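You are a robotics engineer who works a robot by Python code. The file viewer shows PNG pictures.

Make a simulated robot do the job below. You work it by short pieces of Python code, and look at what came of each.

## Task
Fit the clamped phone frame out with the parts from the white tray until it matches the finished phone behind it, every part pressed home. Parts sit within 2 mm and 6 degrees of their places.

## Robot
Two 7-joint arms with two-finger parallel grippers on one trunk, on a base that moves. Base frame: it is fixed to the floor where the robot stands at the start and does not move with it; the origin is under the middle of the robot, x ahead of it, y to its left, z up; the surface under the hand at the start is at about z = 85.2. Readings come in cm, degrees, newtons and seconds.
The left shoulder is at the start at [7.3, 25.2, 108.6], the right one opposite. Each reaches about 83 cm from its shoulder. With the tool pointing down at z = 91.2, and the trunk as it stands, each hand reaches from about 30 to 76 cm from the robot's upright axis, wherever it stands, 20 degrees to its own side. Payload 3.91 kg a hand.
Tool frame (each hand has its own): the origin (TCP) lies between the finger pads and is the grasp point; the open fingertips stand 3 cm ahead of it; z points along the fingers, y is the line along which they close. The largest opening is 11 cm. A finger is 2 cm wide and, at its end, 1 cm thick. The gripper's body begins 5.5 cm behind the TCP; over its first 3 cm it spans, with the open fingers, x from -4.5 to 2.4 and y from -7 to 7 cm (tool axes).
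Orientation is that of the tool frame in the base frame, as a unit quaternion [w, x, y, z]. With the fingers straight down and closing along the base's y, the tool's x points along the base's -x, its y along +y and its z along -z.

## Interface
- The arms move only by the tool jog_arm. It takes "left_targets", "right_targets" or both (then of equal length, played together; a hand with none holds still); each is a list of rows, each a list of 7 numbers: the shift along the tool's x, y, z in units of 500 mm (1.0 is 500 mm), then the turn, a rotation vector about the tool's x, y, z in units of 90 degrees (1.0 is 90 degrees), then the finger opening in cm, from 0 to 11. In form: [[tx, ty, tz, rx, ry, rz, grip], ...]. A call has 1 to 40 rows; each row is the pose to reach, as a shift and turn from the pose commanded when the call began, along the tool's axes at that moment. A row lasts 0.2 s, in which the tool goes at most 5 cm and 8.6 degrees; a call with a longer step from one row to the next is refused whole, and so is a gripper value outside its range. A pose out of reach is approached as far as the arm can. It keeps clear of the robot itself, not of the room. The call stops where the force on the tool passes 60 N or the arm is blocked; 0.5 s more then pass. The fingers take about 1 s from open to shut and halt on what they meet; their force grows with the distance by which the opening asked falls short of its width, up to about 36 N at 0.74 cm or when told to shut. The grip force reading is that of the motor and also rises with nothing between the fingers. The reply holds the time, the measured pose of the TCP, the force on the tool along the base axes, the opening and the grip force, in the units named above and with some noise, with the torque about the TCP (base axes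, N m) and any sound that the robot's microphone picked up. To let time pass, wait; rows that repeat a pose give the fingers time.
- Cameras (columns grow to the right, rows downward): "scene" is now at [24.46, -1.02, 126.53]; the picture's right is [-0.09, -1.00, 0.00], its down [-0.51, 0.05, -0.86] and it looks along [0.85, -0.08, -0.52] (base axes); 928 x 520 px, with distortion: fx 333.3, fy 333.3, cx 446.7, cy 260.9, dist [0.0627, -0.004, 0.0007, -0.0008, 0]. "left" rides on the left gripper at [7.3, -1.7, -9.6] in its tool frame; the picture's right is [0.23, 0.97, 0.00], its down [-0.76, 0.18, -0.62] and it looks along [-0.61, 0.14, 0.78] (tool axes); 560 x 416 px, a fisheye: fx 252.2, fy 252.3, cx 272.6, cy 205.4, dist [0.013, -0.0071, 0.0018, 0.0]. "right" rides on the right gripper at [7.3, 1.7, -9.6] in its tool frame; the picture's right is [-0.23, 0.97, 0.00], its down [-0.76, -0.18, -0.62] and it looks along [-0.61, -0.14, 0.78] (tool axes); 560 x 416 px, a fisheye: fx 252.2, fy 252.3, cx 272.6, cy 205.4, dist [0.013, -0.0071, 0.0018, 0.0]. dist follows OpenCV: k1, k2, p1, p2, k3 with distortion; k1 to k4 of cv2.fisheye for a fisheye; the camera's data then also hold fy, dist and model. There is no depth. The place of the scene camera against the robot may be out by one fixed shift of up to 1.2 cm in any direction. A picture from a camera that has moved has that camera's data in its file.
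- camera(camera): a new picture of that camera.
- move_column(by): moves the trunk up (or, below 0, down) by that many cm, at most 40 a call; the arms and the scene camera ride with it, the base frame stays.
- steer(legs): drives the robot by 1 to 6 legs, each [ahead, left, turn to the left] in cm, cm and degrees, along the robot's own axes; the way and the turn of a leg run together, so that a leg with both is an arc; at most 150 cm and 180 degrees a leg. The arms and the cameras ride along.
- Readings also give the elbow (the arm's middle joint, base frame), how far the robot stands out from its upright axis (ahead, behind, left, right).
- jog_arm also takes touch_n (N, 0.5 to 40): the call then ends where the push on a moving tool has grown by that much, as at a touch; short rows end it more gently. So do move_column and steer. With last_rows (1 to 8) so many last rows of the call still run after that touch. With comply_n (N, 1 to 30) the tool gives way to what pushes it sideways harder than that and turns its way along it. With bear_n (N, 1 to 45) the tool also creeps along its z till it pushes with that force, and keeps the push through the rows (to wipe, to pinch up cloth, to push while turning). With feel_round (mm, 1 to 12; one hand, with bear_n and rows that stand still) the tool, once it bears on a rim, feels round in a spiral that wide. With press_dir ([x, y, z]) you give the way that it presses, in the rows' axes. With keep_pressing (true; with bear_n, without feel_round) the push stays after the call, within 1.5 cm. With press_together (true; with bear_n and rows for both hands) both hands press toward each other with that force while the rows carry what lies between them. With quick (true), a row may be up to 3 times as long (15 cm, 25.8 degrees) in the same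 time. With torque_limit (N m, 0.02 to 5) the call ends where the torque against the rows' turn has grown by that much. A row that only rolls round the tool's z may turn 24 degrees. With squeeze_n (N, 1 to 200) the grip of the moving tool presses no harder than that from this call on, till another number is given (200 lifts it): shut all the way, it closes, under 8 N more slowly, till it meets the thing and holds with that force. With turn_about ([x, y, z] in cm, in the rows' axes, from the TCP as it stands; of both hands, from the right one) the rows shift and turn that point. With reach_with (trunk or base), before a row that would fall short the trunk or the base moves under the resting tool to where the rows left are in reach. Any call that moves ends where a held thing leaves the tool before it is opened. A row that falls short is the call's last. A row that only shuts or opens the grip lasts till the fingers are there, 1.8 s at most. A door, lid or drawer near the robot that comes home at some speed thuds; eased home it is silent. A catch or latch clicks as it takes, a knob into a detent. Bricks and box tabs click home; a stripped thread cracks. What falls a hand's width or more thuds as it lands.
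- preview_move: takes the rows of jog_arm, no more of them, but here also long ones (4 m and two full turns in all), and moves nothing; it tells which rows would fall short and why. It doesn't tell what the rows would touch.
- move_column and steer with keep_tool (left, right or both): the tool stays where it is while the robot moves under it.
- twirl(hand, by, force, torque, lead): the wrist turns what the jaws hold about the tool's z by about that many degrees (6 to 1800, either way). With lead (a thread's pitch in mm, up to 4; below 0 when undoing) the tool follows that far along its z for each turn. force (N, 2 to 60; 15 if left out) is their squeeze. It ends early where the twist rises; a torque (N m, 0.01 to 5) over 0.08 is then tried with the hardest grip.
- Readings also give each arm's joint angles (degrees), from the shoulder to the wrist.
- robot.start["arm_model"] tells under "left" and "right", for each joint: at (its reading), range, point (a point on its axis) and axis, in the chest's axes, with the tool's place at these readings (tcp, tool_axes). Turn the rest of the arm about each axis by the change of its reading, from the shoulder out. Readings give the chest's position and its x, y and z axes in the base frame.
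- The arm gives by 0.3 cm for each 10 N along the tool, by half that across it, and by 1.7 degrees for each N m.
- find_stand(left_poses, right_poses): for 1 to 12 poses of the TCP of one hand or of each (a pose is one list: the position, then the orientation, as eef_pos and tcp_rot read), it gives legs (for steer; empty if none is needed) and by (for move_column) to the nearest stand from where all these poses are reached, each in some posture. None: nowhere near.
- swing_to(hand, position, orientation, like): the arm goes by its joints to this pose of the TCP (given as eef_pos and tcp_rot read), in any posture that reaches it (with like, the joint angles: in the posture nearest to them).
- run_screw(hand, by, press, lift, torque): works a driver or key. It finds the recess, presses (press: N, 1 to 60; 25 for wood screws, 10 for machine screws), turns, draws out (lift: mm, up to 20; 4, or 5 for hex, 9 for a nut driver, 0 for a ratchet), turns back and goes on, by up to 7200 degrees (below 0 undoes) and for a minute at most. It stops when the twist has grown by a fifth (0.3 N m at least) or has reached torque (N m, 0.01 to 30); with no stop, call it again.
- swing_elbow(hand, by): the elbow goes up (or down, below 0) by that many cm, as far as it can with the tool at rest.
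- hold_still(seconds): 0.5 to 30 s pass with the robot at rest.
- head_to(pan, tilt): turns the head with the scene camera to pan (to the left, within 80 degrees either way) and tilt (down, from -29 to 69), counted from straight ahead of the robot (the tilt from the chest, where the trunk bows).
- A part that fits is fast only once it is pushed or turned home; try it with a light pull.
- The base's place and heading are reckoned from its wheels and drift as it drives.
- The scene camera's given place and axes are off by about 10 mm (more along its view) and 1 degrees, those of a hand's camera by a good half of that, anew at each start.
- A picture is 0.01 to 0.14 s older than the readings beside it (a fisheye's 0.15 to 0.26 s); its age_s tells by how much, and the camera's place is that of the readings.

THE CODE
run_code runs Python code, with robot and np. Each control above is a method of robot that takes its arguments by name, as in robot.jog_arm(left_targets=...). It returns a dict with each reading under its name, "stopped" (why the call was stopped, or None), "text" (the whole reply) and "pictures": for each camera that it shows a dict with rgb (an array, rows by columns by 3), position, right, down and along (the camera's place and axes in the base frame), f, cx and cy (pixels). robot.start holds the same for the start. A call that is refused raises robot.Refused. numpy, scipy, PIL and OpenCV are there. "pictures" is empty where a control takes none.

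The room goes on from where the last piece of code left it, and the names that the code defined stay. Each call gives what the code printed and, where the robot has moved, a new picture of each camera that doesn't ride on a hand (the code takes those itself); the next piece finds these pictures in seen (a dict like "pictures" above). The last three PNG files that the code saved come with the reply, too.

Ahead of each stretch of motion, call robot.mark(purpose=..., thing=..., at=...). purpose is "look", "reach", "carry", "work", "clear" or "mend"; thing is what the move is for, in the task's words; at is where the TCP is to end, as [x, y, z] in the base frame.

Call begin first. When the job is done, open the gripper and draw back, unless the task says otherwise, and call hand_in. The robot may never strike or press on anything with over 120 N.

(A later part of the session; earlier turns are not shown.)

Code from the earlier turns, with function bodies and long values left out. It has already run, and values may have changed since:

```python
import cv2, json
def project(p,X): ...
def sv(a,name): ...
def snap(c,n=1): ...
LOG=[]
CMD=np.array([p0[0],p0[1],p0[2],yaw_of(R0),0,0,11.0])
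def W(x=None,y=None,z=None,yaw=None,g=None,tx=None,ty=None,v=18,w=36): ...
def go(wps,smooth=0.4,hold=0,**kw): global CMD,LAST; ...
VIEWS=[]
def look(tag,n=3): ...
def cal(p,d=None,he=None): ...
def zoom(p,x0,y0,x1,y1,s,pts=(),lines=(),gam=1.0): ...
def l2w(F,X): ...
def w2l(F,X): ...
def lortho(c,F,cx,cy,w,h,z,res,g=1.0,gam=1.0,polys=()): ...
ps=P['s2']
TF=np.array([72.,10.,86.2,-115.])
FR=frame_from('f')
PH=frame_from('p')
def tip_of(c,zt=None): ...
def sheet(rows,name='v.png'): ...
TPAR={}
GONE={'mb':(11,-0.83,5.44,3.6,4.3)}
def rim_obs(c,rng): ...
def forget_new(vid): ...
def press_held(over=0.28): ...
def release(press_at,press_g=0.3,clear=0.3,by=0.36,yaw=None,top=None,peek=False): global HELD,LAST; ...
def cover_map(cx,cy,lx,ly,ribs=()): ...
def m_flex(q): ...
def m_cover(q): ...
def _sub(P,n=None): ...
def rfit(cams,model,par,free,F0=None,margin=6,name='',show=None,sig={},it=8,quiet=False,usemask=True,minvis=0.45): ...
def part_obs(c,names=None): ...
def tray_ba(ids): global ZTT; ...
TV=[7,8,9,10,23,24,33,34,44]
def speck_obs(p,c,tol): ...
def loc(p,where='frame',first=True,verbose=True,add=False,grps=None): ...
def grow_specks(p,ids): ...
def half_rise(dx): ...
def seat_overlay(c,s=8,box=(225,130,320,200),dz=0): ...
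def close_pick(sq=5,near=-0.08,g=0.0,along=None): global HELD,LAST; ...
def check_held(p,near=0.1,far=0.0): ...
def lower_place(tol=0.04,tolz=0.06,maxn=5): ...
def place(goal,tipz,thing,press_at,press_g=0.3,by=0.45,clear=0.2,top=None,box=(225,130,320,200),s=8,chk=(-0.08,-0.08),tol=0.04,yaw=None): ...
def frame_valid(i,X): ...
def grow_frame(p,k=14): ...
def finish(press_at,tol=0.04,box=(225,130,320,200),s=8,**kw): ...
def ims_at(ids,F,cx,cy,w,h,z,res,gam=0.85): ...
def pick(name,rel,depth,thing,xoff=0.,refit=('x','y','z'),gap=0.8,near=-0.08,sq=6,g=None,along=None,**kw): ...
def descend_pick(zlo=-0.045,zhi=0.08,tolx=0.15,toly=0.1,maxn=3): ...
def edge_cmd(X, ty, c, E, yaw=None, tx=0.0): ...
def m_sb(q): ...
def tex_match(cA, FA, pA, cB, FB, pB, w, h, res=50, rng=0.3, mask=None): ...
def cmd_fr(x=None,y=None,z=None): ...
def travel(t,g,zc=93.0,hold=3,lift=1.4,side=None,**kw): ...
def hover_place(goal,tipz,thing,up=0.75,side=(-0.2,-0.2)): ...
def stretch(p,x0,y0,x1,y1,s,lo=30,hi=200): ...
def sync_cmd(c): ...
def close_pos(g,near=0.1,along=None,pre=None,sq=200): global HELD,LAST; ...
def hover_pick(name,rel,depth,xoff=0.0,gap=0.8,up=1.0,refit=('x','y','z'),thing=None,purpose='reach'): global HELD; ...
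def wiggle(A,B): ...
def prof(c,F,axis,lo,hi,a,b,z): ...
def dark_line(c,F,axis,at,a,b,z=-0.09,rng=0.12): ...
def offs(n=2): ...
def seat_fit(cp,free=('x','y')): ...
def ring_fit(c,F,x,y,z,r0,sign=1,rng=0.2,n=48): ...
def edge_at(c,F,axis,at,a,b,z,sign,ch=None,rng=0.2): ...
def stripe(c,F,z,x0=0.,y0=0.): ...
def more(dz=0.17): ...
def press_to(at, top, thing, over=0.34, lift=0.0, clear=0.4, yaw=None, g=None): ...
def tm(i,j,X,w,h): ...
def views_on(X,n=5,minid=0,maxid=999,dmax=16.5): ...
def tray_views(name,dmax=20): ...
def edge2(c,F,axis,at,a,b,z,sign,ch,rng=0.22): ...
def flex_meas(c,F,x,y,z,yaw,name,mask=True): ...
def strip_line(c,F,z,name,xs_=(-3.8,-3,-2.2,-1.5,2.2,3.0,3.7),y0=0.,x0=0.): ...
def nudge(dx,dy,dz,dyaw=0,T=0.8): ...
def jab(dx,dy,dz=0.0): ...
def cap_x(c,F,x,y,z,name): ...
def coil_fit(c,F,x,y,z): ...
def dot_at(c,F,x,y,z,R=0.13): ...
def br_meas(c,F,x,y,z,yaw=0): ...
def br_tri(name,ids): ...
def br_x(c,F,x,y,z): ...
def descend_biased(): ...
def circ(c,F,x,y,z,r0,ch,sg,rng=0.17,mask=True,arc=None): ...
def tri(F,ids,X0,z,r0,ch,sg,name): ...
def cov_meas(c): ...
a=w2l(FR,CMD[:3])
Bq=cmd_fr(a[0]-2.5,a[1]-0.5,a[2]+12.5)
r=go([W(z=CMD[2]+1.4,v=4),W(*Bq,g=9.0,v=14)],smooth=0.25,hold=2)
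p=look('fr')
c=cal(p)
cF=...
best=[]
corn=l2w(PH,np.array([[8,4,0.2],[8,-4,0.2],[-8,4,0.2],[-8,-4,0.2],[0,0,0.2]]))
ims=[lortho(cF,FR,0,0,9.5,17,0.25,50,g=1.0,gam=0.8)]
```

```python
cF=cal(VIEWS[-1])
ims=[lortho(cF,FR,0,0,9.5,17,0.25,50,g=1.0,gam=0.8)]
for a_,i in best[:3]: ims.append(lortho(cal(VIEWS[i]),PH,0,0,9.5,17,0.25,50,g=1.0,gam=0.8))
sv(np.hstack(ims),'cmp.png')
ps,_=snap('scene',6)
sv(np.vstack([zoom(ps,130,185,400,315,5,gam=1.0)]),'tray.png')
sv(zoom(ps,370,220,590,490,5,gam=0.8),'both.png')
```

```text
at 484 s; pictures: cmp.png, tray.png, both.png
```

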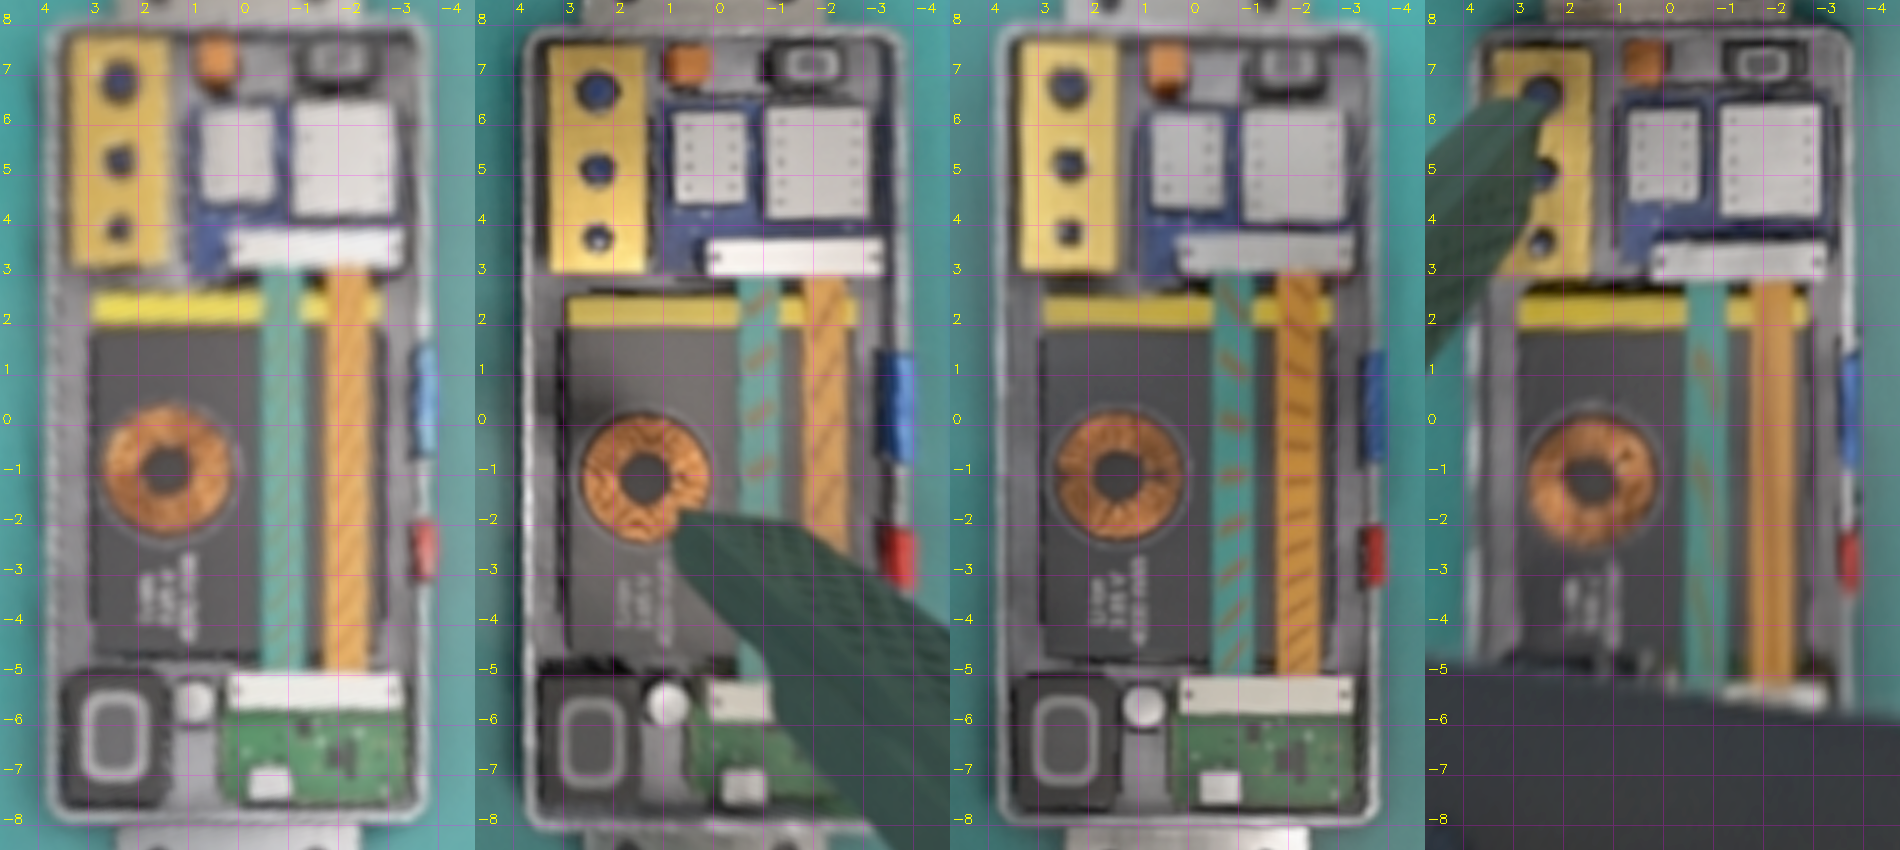

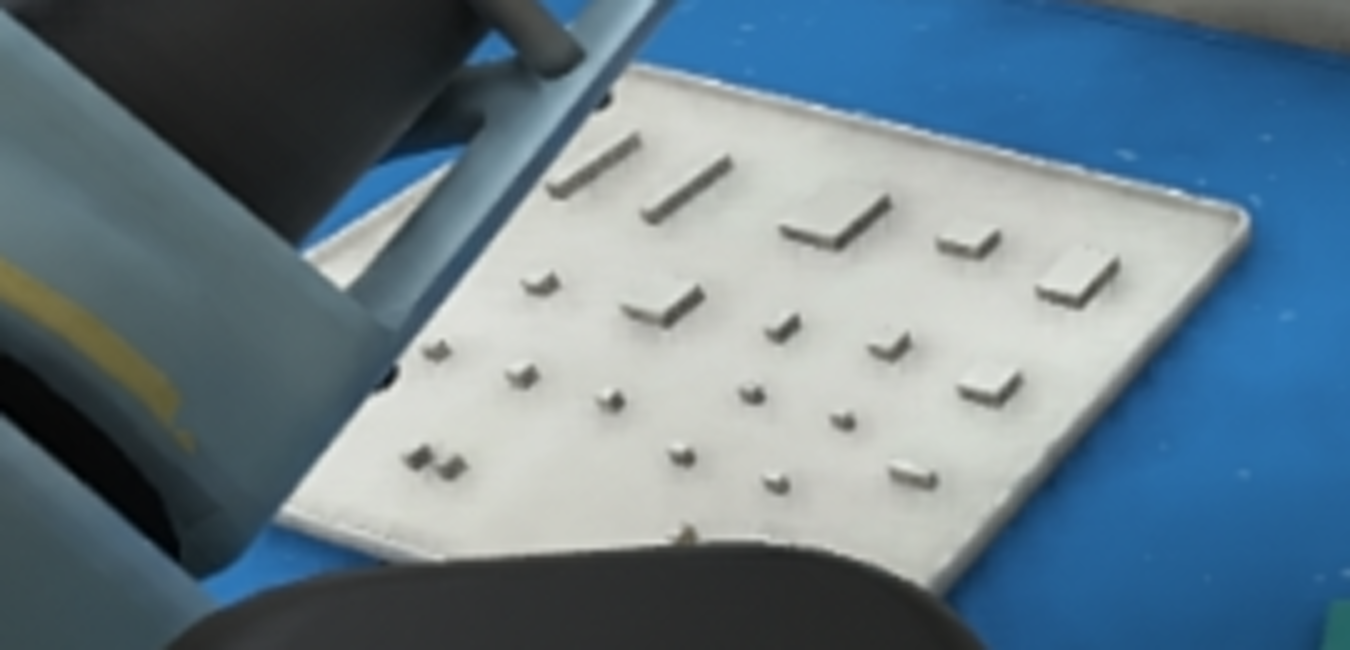

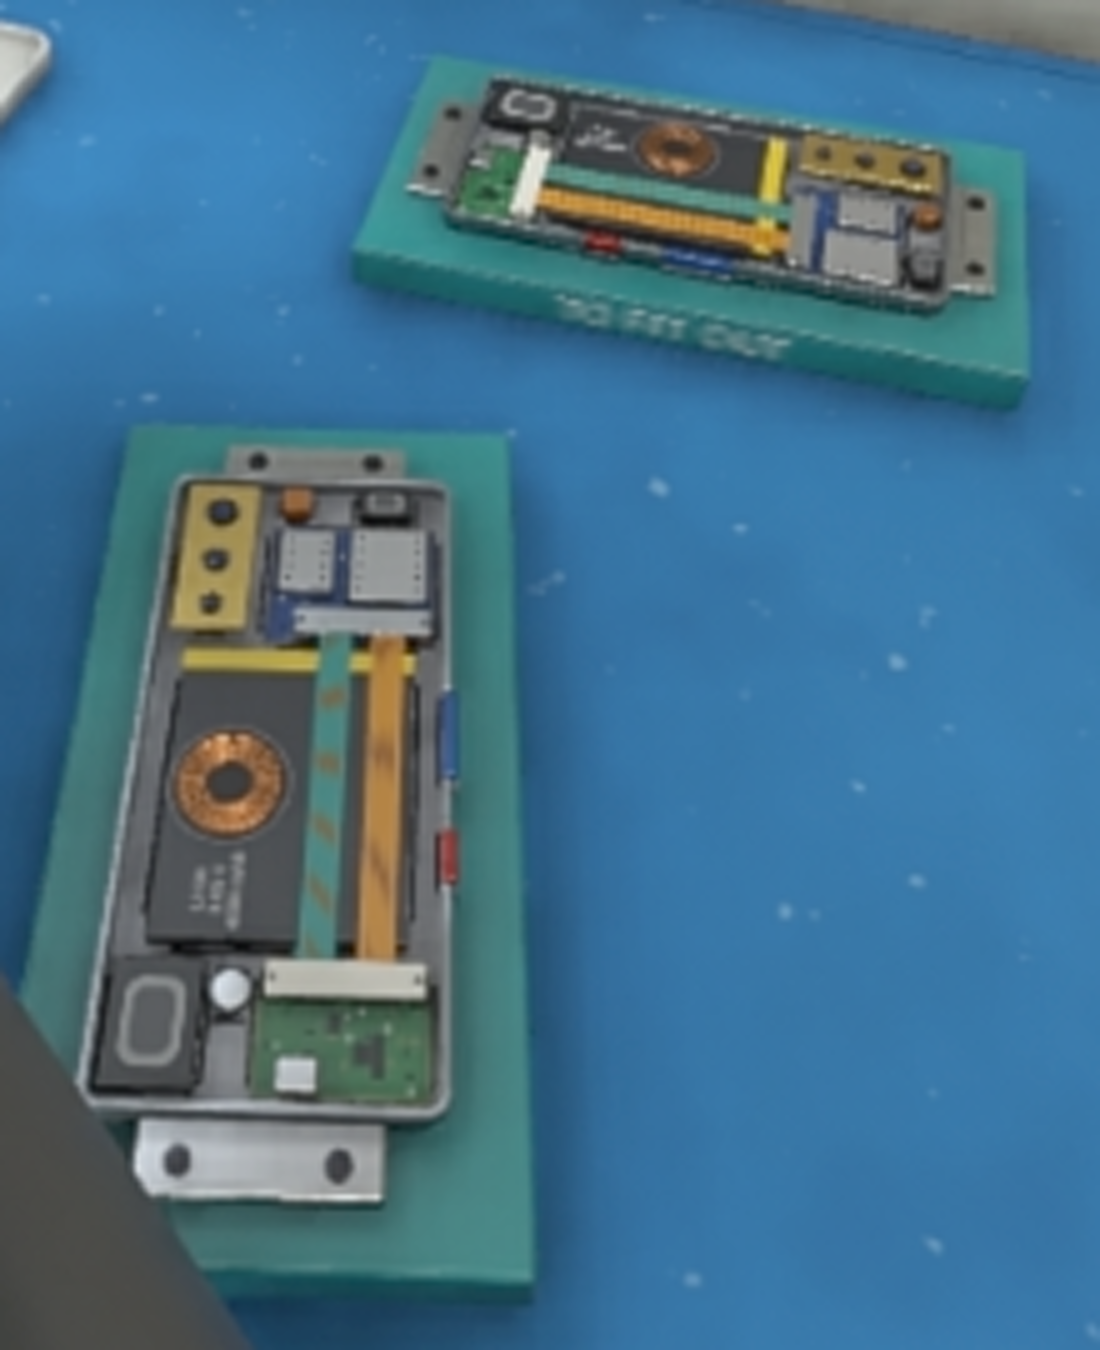

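```python
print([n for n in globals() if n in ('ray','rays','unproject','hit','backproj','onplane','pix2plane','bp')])
print(list(TPAR.keys())); print({k:(round(v['x'],2),round(v['y'],2)) for k,v in TPAR.items()}); print(list(GONE.keys()))
print(TV[-12:])
ims=[]
for i in (TV[0],TV[-3],245):
    cc=cal(VIEWS[i]); ims.append(lortho(cc,TF,0,0,27,27,-0.1,23,g=2.0,gam=1.0))
sv(np.hstack(ims),'trayo.png')
sv(zoom(VIEWS[245],0,0,560,416,3,gam=1.0),'v245.png')
```

```text
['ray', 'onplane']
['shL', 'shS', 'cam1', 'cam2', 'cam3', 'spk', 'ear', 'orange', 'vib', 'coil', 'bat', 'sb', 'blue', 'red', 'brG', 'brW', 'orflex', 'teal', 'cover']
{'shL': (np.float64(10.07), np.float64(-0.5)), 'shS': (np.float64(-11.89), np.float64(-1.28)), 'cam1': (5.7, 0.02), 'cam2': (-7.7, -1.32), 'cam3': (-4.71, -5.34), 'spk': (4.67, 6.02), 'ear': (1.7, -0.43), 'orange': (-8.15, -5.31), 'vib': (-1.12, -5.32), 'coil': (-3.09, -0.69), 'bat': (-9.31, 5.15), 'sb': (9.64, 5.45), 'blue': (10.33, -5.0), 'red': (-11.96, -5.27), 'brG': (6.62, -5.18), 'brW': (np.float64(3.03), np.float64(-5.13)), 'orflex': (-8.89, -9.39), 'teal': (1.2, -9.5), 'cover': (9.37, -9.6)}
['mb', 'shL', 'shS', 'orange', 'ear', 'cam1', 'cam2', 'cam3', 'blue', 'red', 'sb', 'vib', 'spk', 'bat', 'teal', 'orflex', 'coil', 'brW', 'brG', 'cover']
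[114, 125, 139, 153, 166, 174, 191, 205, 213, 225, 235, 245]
at 484 s; pictures: trayo.png, v245.png
```

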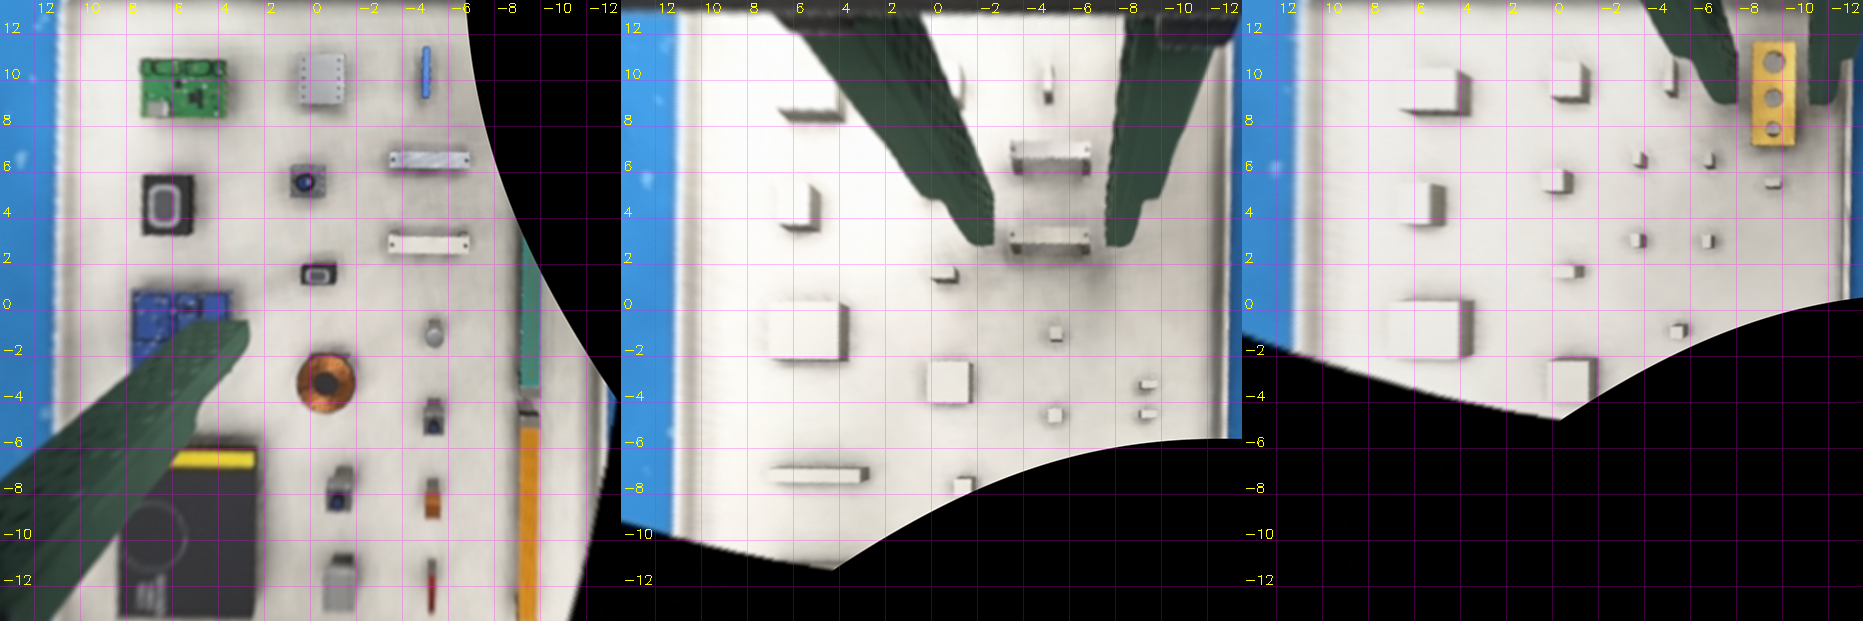

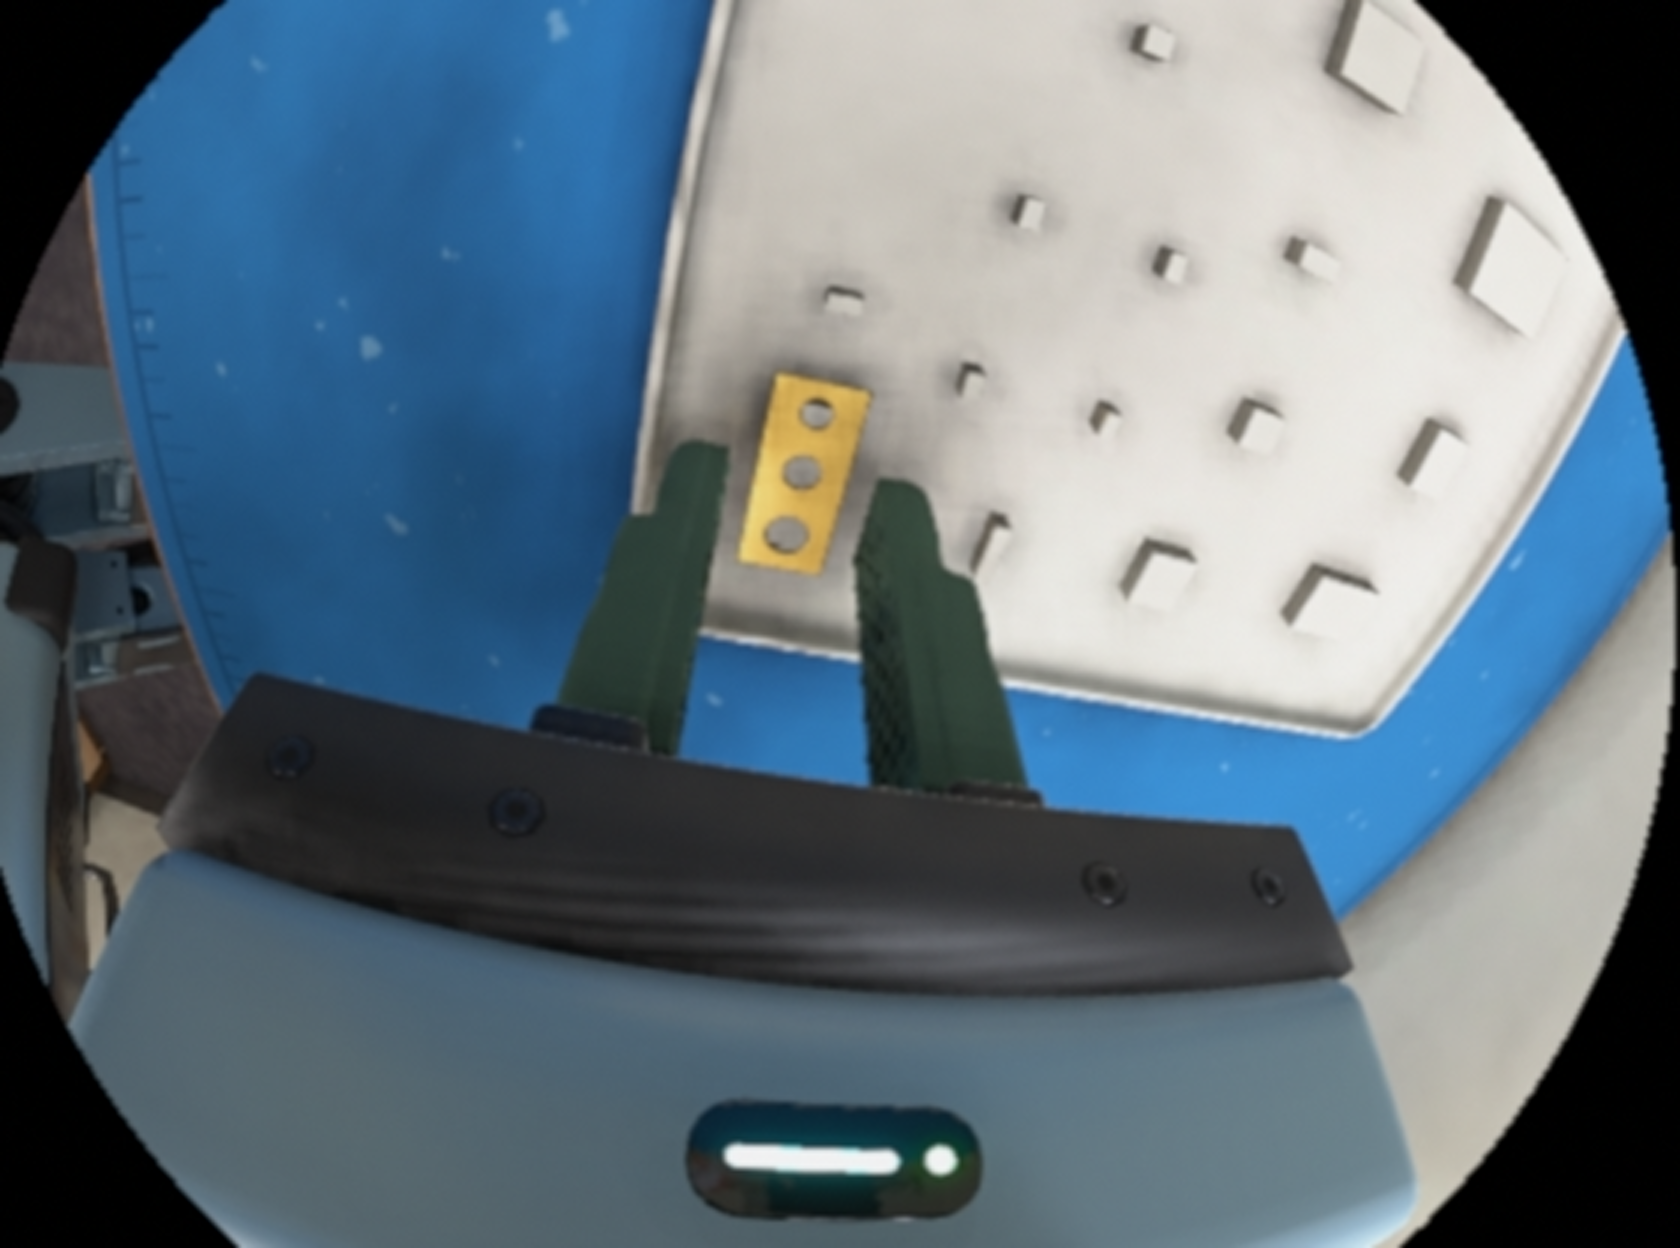

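```python
P=l2w(TF,np.array([[5.5,-9.5,-0.2],[3.0,-6.65,-0.2],[6.6,-6.65,-0.2],[3.0,-3.6,-0.2],[-3.2,-9.5,-0.2],[-4.5,-9.5,-0.2],[10.33,-5.0,-0.2],[9.37,-9.6,-0.2]]))
uv=project(ps,P); print(uv.round(1))
sv(np.hstack([zoom(ps,235,265,325,310,9,gam=0.9),zoom(ps,235,265,325,310,9,pts=uv,gam=0.9)]),'spot.png')
```

```text
[[272.6 295.7]
 [272.5 279.5]
 [291.3 284.9]
 [285.6 267.4]
 [226.9 282.2]
 [220.3 280.2]
 [317.8 283.5]
 [293.4 302.6]]
at 484 s; pictures: spot.png
```

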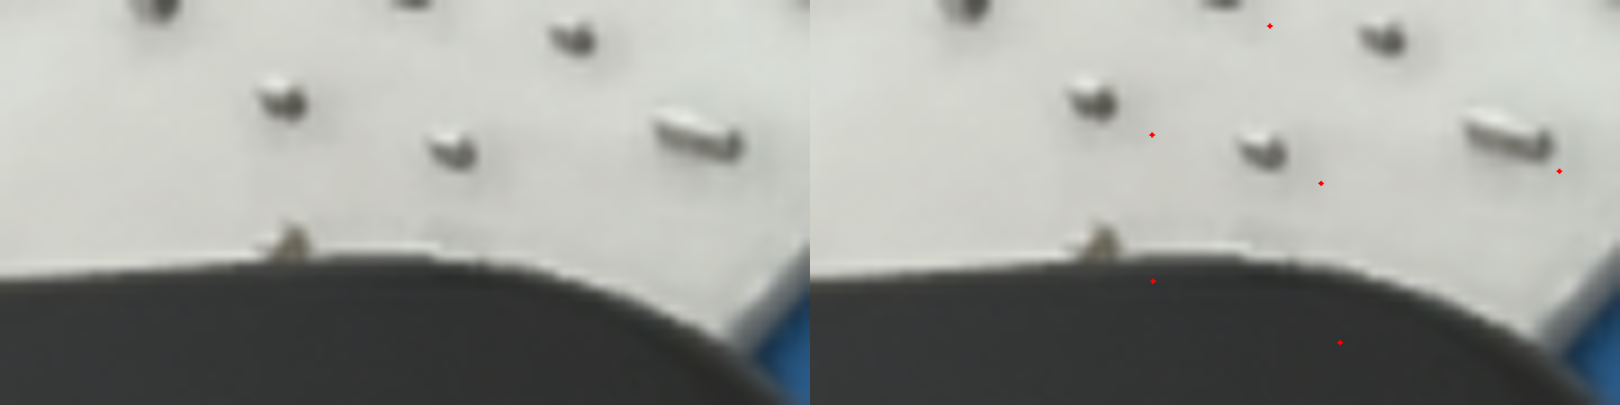

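Request:
hand_in()

```text
Handed in.
```

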